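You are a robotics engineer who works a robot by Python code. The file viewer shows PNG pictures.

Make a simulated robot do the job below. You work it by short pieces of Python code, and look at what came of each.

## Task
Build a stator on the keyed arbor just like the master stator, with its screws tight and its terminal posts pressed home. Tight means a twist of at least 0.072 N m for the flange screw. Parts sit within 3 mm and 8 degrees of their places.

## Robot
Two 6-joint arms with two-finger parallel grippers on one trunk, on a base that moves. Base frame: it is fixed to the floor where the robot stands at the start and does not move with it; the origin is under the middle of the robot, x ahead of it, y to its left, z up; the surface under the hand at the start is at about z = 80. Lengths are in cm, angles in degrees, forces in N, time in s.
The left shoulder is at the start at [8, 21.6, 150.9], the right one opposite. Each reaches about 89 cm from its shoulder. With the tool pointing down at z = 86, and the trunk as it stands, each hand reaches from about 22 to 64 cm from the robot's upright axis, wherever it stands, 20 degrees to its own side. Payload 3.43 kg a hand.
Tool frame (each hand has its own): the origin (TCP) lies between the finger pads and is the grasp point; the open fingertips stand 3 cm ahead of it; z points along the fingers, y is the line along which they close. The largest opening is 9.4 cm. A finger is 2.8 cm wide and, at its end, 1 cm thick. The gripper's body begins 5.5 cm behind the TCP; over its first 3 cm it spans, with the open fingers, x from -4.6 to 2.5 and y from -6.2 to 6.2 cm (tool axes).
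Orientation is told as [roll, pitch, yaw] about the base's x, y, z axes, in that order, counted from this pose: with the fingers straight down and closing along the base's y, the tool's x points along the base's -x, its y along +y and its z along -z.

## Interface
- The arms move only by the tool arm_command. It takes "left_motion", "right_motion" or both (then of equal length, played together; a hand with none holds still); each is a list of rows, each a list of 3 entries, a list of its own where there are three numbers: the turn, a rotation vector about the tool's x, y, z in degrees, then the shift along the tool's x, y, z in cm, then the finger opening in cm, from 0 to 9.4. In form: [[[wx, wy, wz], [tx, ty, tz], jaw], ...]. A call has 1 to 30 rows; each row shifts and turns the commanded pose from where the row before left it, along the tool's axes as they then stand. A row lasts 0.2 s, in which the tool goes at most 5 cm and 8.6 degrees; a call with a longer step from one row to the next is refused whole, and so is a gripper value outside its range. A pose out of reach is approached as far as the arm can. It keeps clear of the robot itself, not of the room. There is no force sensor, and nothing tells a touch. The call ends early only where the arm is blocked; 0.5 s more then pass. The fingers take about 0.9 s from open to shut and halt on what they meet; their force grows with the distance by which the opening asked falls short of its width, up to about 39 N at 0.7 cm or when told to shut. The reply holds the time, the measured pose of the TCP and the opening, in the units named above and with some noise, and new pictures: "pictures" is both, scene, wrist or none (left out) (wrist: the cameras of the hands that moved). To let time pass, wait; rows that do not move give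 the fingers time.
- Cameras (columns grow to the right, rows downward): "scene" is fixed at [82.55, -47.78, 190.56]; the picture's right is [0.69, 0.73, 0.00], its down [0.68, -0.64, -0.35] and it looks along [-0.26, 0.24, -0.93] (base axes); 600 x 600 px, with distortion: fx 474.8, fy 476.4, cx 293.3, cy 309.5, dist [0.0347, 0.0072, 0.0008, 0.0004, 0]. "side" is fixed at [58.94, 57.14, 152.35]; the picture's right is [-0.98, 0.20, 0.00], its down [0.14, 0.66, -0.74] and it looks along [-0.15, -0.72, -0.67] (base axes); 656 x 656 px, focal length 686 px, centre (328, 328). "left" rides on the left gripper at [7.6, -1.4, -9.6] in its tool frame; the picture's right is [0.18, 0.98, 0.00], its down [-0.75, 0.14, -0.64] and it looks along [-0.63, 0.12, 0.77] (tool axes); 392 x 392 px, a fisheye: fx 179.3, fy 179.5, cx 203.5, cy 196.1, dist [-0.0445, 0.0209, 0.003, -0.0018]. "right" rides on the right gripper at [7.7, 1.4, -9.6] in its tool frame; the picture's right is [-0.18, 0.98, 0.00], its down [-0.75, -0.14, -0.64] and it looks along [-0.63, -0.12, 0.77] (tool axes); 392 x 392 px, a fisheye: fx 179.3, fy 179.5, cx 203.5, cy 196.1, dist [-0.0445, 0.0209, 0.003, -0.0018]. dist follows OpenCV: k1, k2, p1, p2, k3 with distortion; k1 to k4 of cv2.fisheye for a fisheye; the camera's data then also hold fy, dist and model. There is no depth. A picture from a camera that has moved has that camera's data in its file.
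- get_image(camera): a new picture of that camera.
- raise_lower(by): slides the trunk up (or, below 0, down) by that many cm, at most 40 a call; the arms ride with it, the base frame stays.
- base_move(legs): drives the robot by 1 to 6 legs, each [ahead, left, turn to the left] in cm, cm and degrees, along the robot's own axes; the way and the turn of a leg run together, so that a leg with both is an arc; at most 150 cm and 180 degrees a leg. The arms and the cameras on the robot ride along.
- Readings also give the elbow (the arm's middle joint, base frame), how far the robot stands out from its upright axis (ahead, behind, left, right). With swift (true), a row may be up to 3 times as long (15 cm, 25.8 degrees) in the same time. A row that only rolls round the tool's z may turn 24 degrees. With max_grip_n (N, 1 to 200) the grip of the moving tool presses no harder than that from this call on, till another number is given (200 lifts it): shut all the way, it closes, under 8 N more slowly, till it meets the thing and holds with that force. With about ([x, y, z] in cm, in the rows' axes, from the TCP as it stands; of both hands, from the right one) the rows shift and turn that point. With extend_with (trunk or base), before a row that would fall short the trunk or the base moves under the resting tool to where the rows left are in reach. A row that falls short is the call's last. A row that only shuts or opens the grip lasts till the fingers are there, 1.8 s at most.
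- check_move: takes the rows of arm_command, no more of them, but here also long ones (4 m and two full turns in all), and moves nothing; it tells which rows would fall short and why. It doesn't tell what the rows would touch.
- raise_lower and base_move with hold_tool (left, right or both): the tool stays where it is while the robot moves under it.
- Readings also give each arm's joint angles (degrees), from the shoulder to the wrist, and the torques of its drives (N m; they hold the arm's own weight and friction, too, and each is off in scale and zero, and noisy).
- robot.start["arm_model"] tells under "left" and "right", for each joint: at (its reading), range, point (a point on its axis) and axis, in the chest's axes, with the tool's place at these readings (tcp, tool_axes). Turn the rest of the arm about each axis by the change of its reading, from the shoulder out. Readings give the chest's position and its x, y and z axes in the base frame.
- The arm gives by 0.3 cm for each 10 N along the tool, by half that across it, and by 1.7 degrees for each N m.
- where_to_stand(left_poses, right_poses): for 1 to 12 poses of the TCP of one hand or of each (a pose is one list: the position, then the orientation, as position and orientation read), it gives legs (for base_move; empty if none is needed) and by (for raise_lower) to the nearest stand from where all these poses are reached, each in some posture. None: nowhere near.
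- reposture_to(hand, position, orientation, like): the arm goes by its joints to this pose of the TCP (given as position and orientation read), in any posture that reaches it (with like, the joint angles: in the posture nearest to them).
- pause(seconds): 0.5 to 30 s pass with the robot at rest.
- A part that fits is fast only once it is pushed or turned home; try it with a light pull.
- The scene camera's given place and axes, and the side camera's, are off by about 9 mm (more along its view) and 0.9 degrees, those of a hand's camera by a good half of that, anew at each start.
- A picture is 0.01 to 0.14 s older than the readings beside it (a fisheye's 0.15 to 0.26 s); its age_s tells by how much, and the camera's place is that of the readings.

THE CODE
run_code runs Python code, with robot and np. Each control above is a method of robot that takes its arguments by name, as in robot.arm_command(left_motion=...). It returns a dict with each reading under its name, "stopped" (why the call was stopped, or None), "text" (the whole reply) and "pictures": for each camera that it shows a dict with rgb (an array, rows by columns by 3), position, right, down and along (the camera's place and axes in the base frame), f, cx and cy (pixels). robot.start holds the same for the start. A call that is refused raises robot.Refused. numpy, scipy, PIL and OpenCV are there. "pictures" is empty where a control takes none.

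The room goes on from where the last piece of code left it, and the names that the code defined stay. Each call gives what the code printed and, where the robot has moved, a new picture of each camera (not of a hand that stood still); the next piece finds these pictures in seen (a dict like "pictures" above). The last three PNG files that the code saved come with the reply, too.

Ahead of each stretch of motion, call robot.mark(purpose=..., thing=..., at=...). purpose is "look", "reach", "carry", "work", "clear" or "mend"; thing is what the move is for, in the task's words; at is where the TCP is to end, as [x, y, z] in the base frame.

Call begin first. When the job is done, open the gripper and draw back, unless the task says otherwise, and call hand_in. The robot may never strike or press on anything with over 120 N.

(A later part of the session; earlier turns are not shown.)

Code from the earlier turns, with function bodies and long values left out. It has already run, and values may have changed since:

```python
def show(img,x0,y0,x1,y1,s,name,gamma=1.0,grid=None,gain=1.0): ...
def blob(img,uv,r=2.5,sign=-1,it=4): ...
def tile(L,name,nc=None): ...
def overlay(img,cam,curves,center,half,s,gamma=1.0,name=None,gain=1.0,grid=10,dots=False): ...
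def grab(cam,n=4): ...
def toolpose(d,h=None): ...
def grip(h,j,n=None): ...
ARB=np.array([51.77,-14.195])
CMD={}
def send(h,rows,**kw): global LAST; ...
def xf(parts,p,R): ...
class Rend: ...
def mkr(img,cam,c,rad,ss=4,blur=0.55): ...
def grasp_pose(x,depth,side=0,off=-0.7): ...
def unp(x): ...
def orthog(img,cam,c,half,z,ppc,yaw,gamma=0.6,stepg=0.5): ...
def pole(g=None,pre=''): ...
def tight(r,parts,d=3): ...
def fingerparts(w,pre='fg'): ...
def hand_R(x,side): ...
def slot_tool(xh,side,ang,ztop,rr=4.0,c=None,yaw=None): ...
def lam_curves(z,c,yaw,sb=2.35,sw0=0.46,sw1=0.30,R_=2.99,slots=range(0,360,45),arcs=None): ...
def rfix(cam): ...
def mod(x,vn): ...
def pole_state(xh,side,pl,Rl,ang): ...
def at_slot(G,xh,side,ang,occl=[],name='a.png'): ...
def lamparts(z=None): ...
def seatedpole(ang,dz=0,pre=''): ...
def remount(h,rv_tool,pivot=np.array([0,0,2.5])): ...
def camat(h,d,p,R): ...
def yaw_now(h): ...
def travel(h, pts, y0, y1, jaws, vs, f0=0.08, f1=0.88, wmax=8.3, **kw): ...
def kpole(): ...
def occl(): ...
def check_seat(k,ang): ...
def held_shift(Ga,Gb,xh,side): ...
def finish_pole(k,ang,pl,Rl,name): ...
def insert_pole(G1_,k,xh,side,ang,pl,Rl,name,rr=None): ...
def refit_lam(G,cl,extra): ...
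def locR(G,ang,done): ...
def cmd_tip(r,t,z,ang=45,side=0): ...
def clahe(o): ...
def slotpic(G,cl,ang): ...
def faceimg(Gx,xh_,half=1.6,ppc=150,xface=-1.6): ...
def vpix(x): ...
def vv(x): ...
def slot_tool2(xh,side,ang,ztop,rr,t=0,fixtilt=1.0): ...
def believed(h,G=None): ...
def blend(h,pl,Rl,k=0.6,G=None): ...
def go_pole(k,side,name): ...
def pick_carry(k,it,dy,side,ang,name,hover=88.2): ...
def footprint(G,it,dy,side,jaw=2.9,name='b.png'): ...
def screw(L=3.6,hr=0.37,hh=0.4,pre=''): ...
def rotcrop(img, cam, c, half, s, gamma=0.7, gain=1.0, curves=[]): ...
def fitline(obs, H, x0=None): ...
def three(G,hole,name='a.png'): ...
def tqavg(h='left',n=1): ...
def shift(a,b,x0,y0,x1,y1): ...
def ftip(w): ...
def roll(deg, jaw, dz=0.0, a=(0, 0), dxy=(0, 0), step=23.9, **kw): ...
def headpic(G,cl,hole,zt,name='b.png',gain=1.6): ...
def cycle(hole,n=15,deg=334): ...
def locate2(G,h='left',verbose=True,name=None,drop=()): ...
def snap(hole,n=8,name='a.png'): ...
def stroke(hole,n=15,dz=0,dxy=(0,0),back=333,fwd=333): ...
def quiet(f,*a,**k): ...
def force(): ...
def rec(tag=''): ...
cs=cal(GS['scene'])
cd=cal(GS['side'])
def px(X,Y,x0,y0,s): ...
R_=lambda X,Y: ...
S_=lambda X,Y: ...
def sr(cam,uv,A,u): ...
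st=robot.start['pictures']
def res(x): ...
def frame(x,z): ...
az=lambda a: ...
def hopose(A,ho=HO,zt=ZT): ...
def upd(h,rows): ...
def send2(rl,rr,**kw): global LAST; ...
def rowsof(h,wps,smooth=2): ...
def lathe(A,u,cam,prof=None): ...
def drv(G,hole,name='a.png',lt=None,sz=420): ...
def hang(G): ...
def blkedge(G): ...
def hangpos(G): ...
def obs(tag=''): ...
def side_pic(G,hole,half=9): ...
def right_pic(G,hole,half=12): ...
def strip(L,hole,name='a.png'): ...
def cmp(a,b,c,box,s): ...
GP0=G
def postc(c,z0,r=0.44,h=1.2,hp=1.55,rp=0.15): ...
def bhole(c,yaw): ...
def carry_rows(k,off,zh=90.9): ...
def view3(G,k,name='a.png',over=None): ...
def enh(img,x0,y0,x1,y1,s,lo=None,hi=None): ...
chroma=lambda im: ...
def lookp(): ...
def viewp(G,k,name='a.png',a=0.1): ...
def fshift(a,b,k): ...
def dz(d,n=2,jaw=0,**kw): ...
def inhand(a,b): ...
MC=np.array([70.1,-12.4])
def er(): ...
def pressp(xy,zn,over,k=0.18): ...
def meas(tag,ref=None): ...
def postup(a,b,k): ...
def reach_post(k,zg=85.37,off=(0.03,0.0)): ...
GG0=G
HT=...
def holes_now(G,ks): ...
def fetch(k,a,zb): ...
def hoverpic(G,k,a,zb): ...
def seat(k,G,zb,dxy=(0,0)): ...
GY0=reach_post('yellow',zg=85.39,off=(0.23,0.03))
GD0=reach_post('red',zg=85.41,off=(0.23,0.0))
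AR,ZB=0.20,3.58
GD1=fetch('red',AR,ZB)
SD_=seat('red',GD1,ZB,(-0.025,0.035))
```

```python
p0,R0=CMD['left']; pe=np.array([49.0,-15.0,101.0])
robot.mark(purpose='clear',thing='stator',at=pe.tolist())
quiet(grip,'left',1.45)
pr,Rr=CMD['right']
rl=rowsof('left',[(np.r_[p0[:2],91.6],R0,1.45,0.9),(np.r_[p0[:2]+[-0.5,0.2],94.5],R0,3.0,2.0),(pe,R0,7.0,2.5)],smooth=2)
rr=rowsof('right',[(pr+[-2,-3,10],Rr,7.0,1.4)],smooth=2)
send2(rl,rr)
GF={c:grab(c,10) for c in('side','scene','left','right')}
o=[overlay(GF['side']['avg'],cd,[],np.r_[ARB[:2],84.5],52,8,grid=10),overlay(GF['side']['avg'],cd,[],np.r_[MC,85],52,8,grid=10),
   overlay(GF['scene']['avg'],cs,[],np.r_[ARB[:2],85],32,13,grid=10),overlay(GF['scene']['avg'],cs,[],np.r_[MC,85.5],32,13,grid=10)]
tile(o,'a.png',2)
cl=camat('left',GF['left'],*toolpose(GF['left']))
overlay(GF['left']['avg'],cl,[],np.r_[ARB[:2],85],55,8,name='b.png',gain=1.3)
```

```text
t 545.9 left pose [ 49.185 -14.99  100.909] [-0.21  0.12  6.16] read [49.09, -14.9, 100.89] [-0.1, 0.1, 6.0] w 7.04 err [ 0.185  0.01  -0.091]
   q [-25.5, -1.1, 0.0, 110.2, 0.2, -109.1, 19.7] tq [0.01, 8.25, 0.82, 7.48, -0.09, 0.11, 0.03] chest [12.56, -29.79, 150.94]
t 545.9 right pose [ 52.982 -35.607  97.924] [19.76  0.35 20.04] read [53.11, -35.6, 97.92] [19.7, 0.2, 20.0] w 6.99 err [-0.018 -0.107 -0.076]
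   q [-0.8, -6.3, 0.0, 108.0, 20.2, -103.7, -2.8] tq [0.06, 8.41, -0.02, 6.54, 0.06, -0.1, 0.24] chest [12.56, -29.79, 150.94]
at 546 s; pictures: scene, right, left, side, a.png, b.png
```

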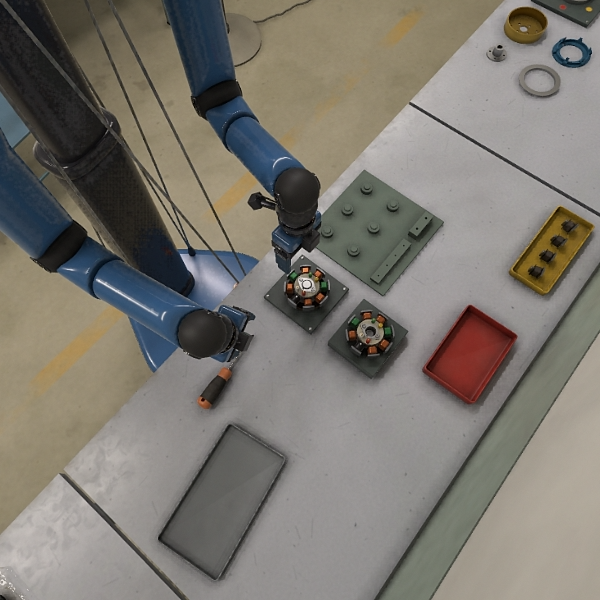

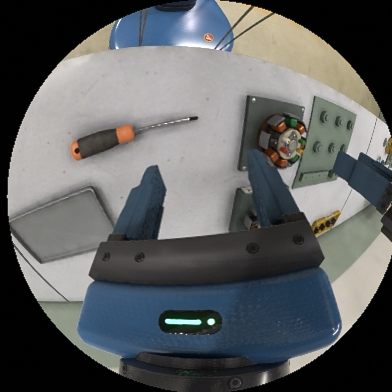

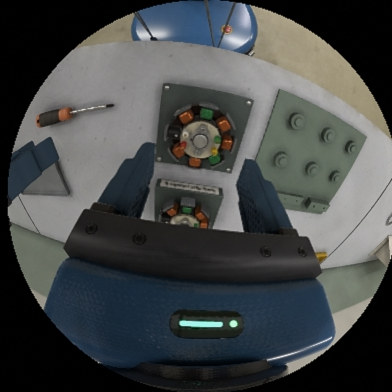

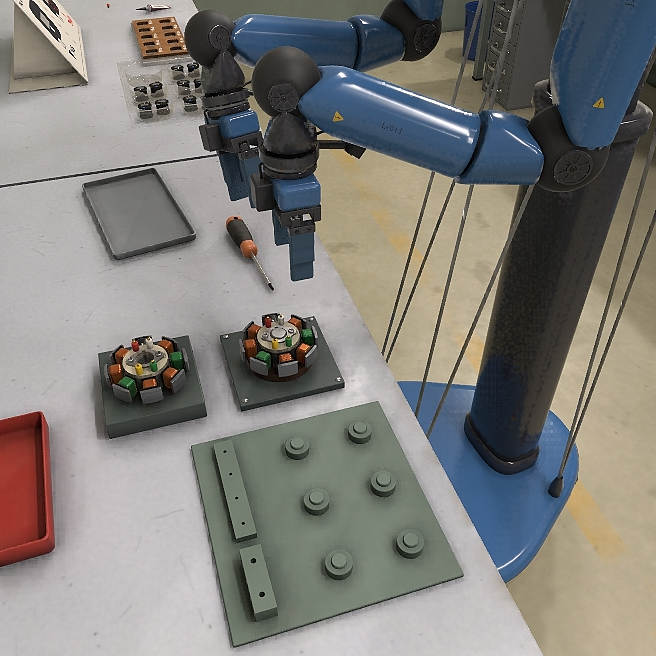

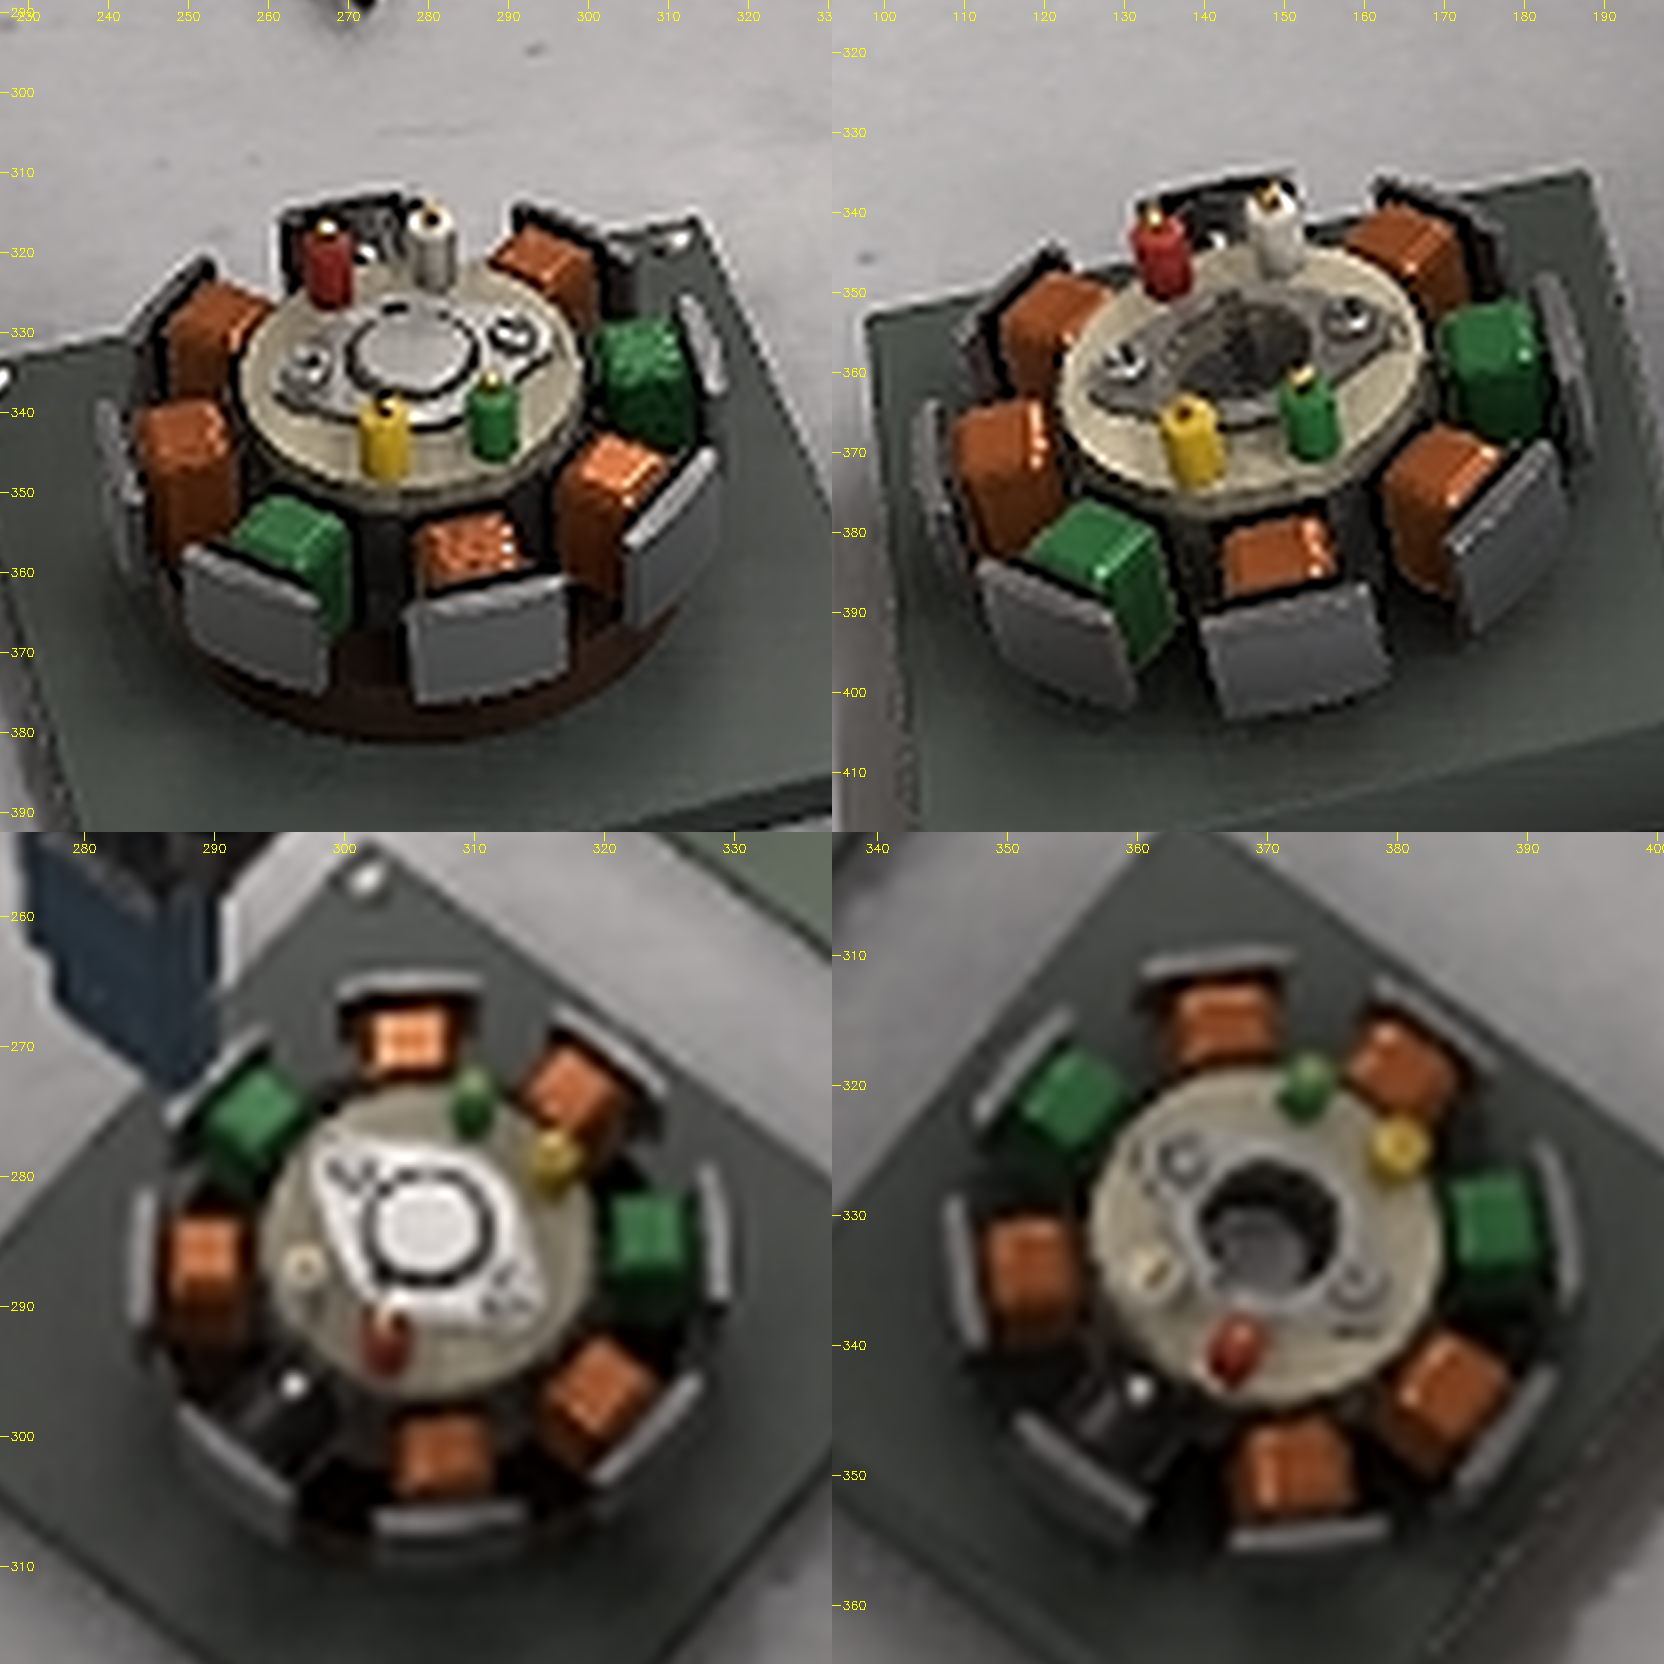

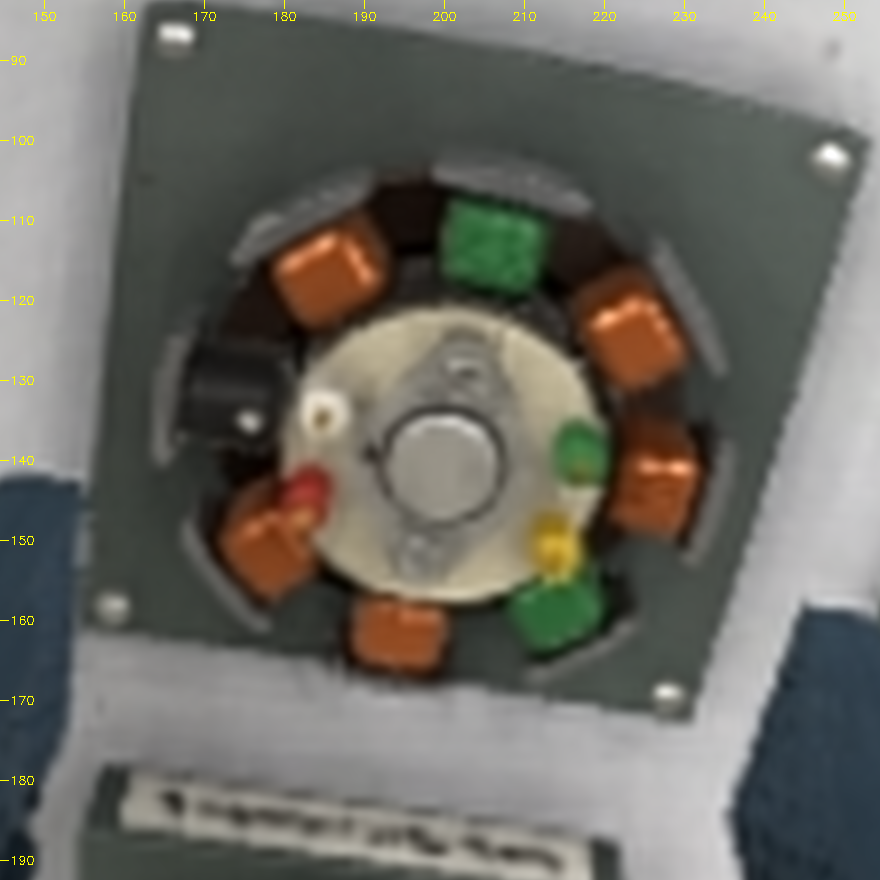

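```python
cv=[]
for k,H in HT.items(): cv+=[(c_,(0,255,255)) for c_ in postc(H-[0.02,0,0],85.82)]
a_=overlay(GF['side']['avg'],cd,cv,np.r_[ARB[:2],86.5],24,16,grid=5)
b_=overlay(GF['left']['avg'],cl,cv,np.r_[ARB[:2],86.5],26,14.77,grid=5,gain=1.3)
d1=np.abs(GF['scene']['avg']*np.median(st['scene']['rgb'])/np.median(GF['scene']['avg'])-st['scene']['rgb']).mean(2)
tile([a_,b_,show(st['scene']['rgb'],0,0,600,600,1.28,None),show(GF['scene']['avg'],0,0,600,600,1.28,None)],'a.png',2)
print('driver shift px',shift(st['scene']['rgb'].astype(np.float32),GF['scene']['avg'],192,372,228,414))
print('master shift px',shift(st['scene']['rgb'].astype(np.float32),GF['scene']['avg'],345,308,396,358))
for k,H in HT.items():
    uv=cd.proj(H+[0,0,1.55]); print(k,uv.round(1))
```

```text
driver shift px (array([ 0.38, -0.55], dtype=float32), 0.993)
master shift px (array([0.01, 0.02], dtype=float32), 0.98)
white [280.  314.8]
green [287.4 336.1]
yellow [273.9 338.5]
red [266.9 317.1]
at 546 s; pictures: a.png
```

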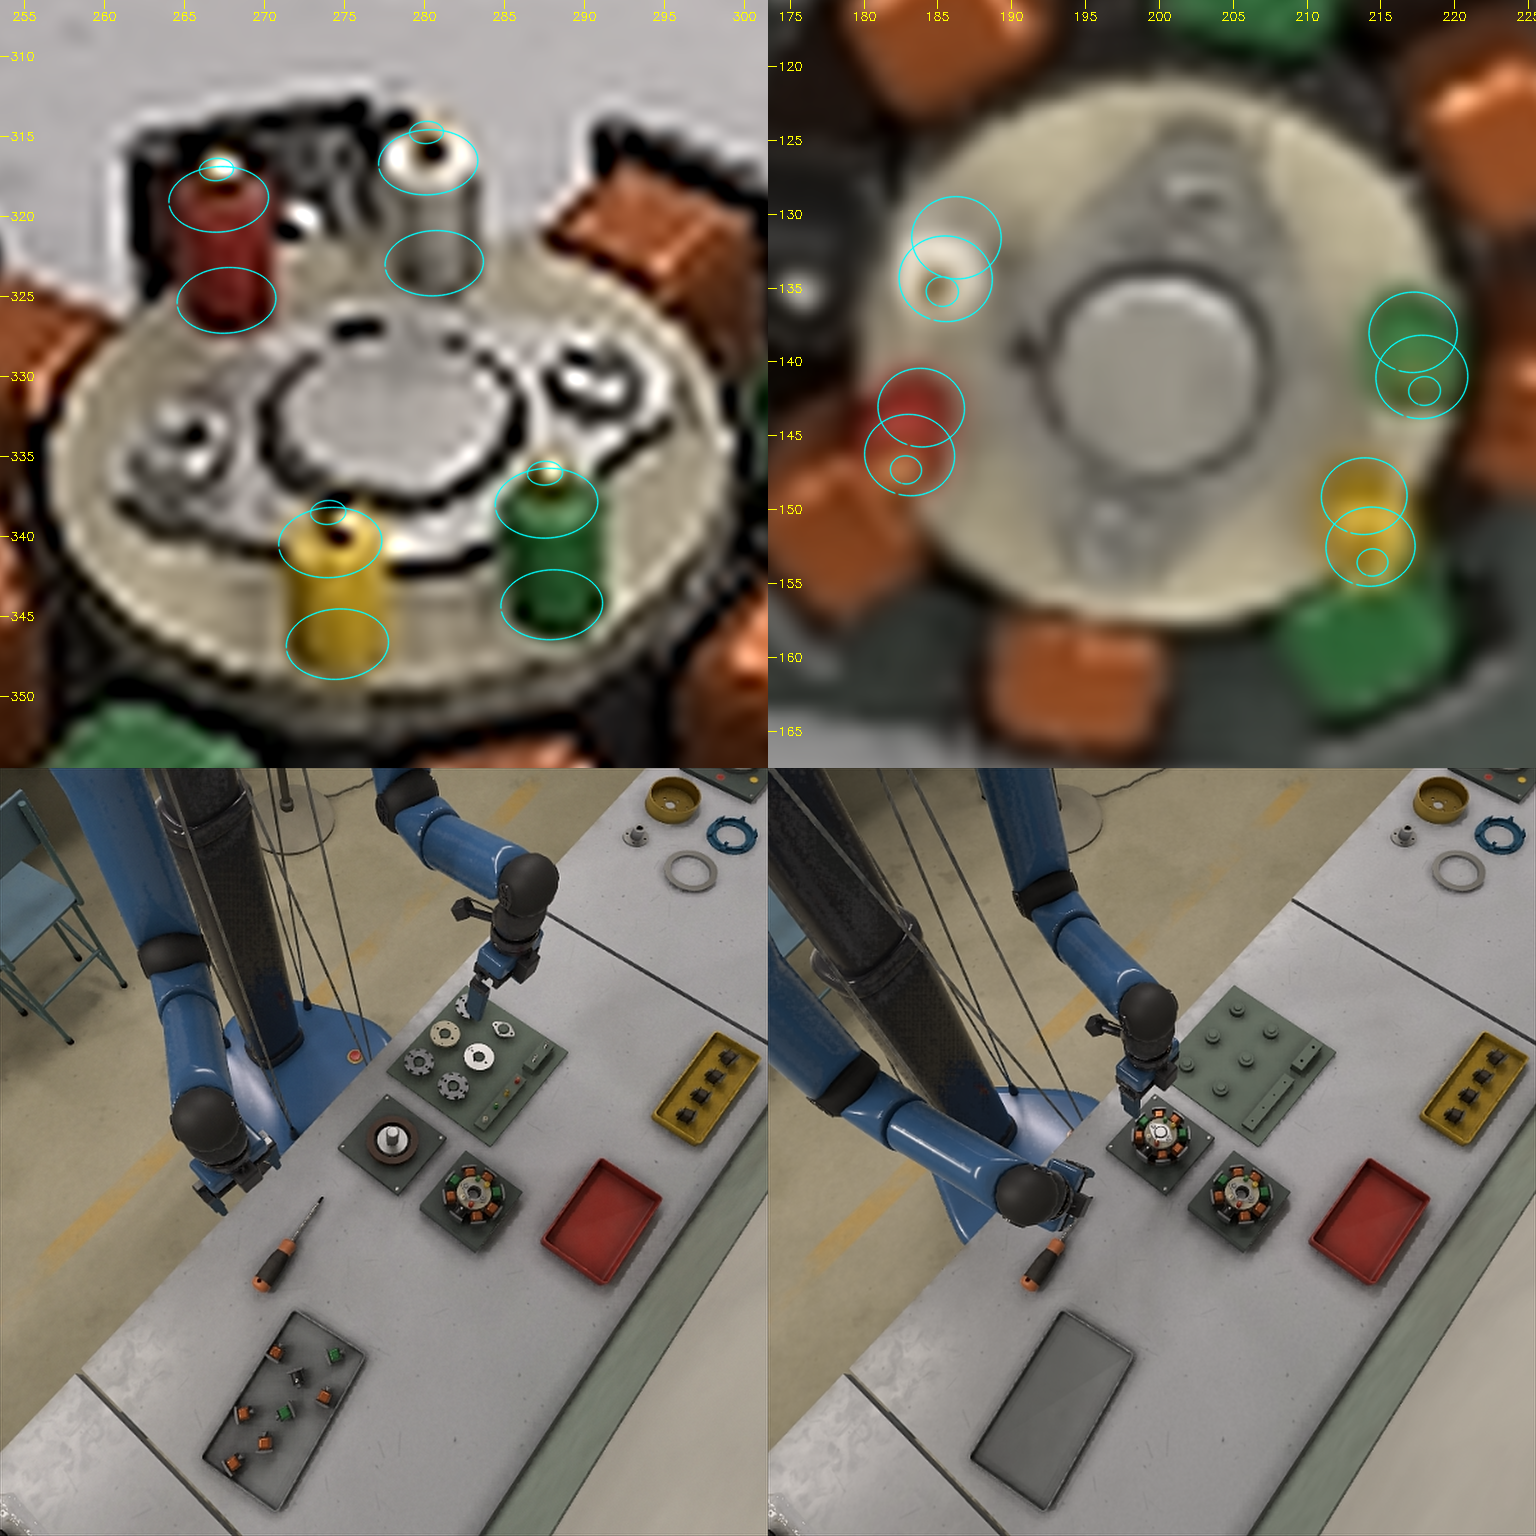

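Request:
hand_in()

```text
Handed in.
```

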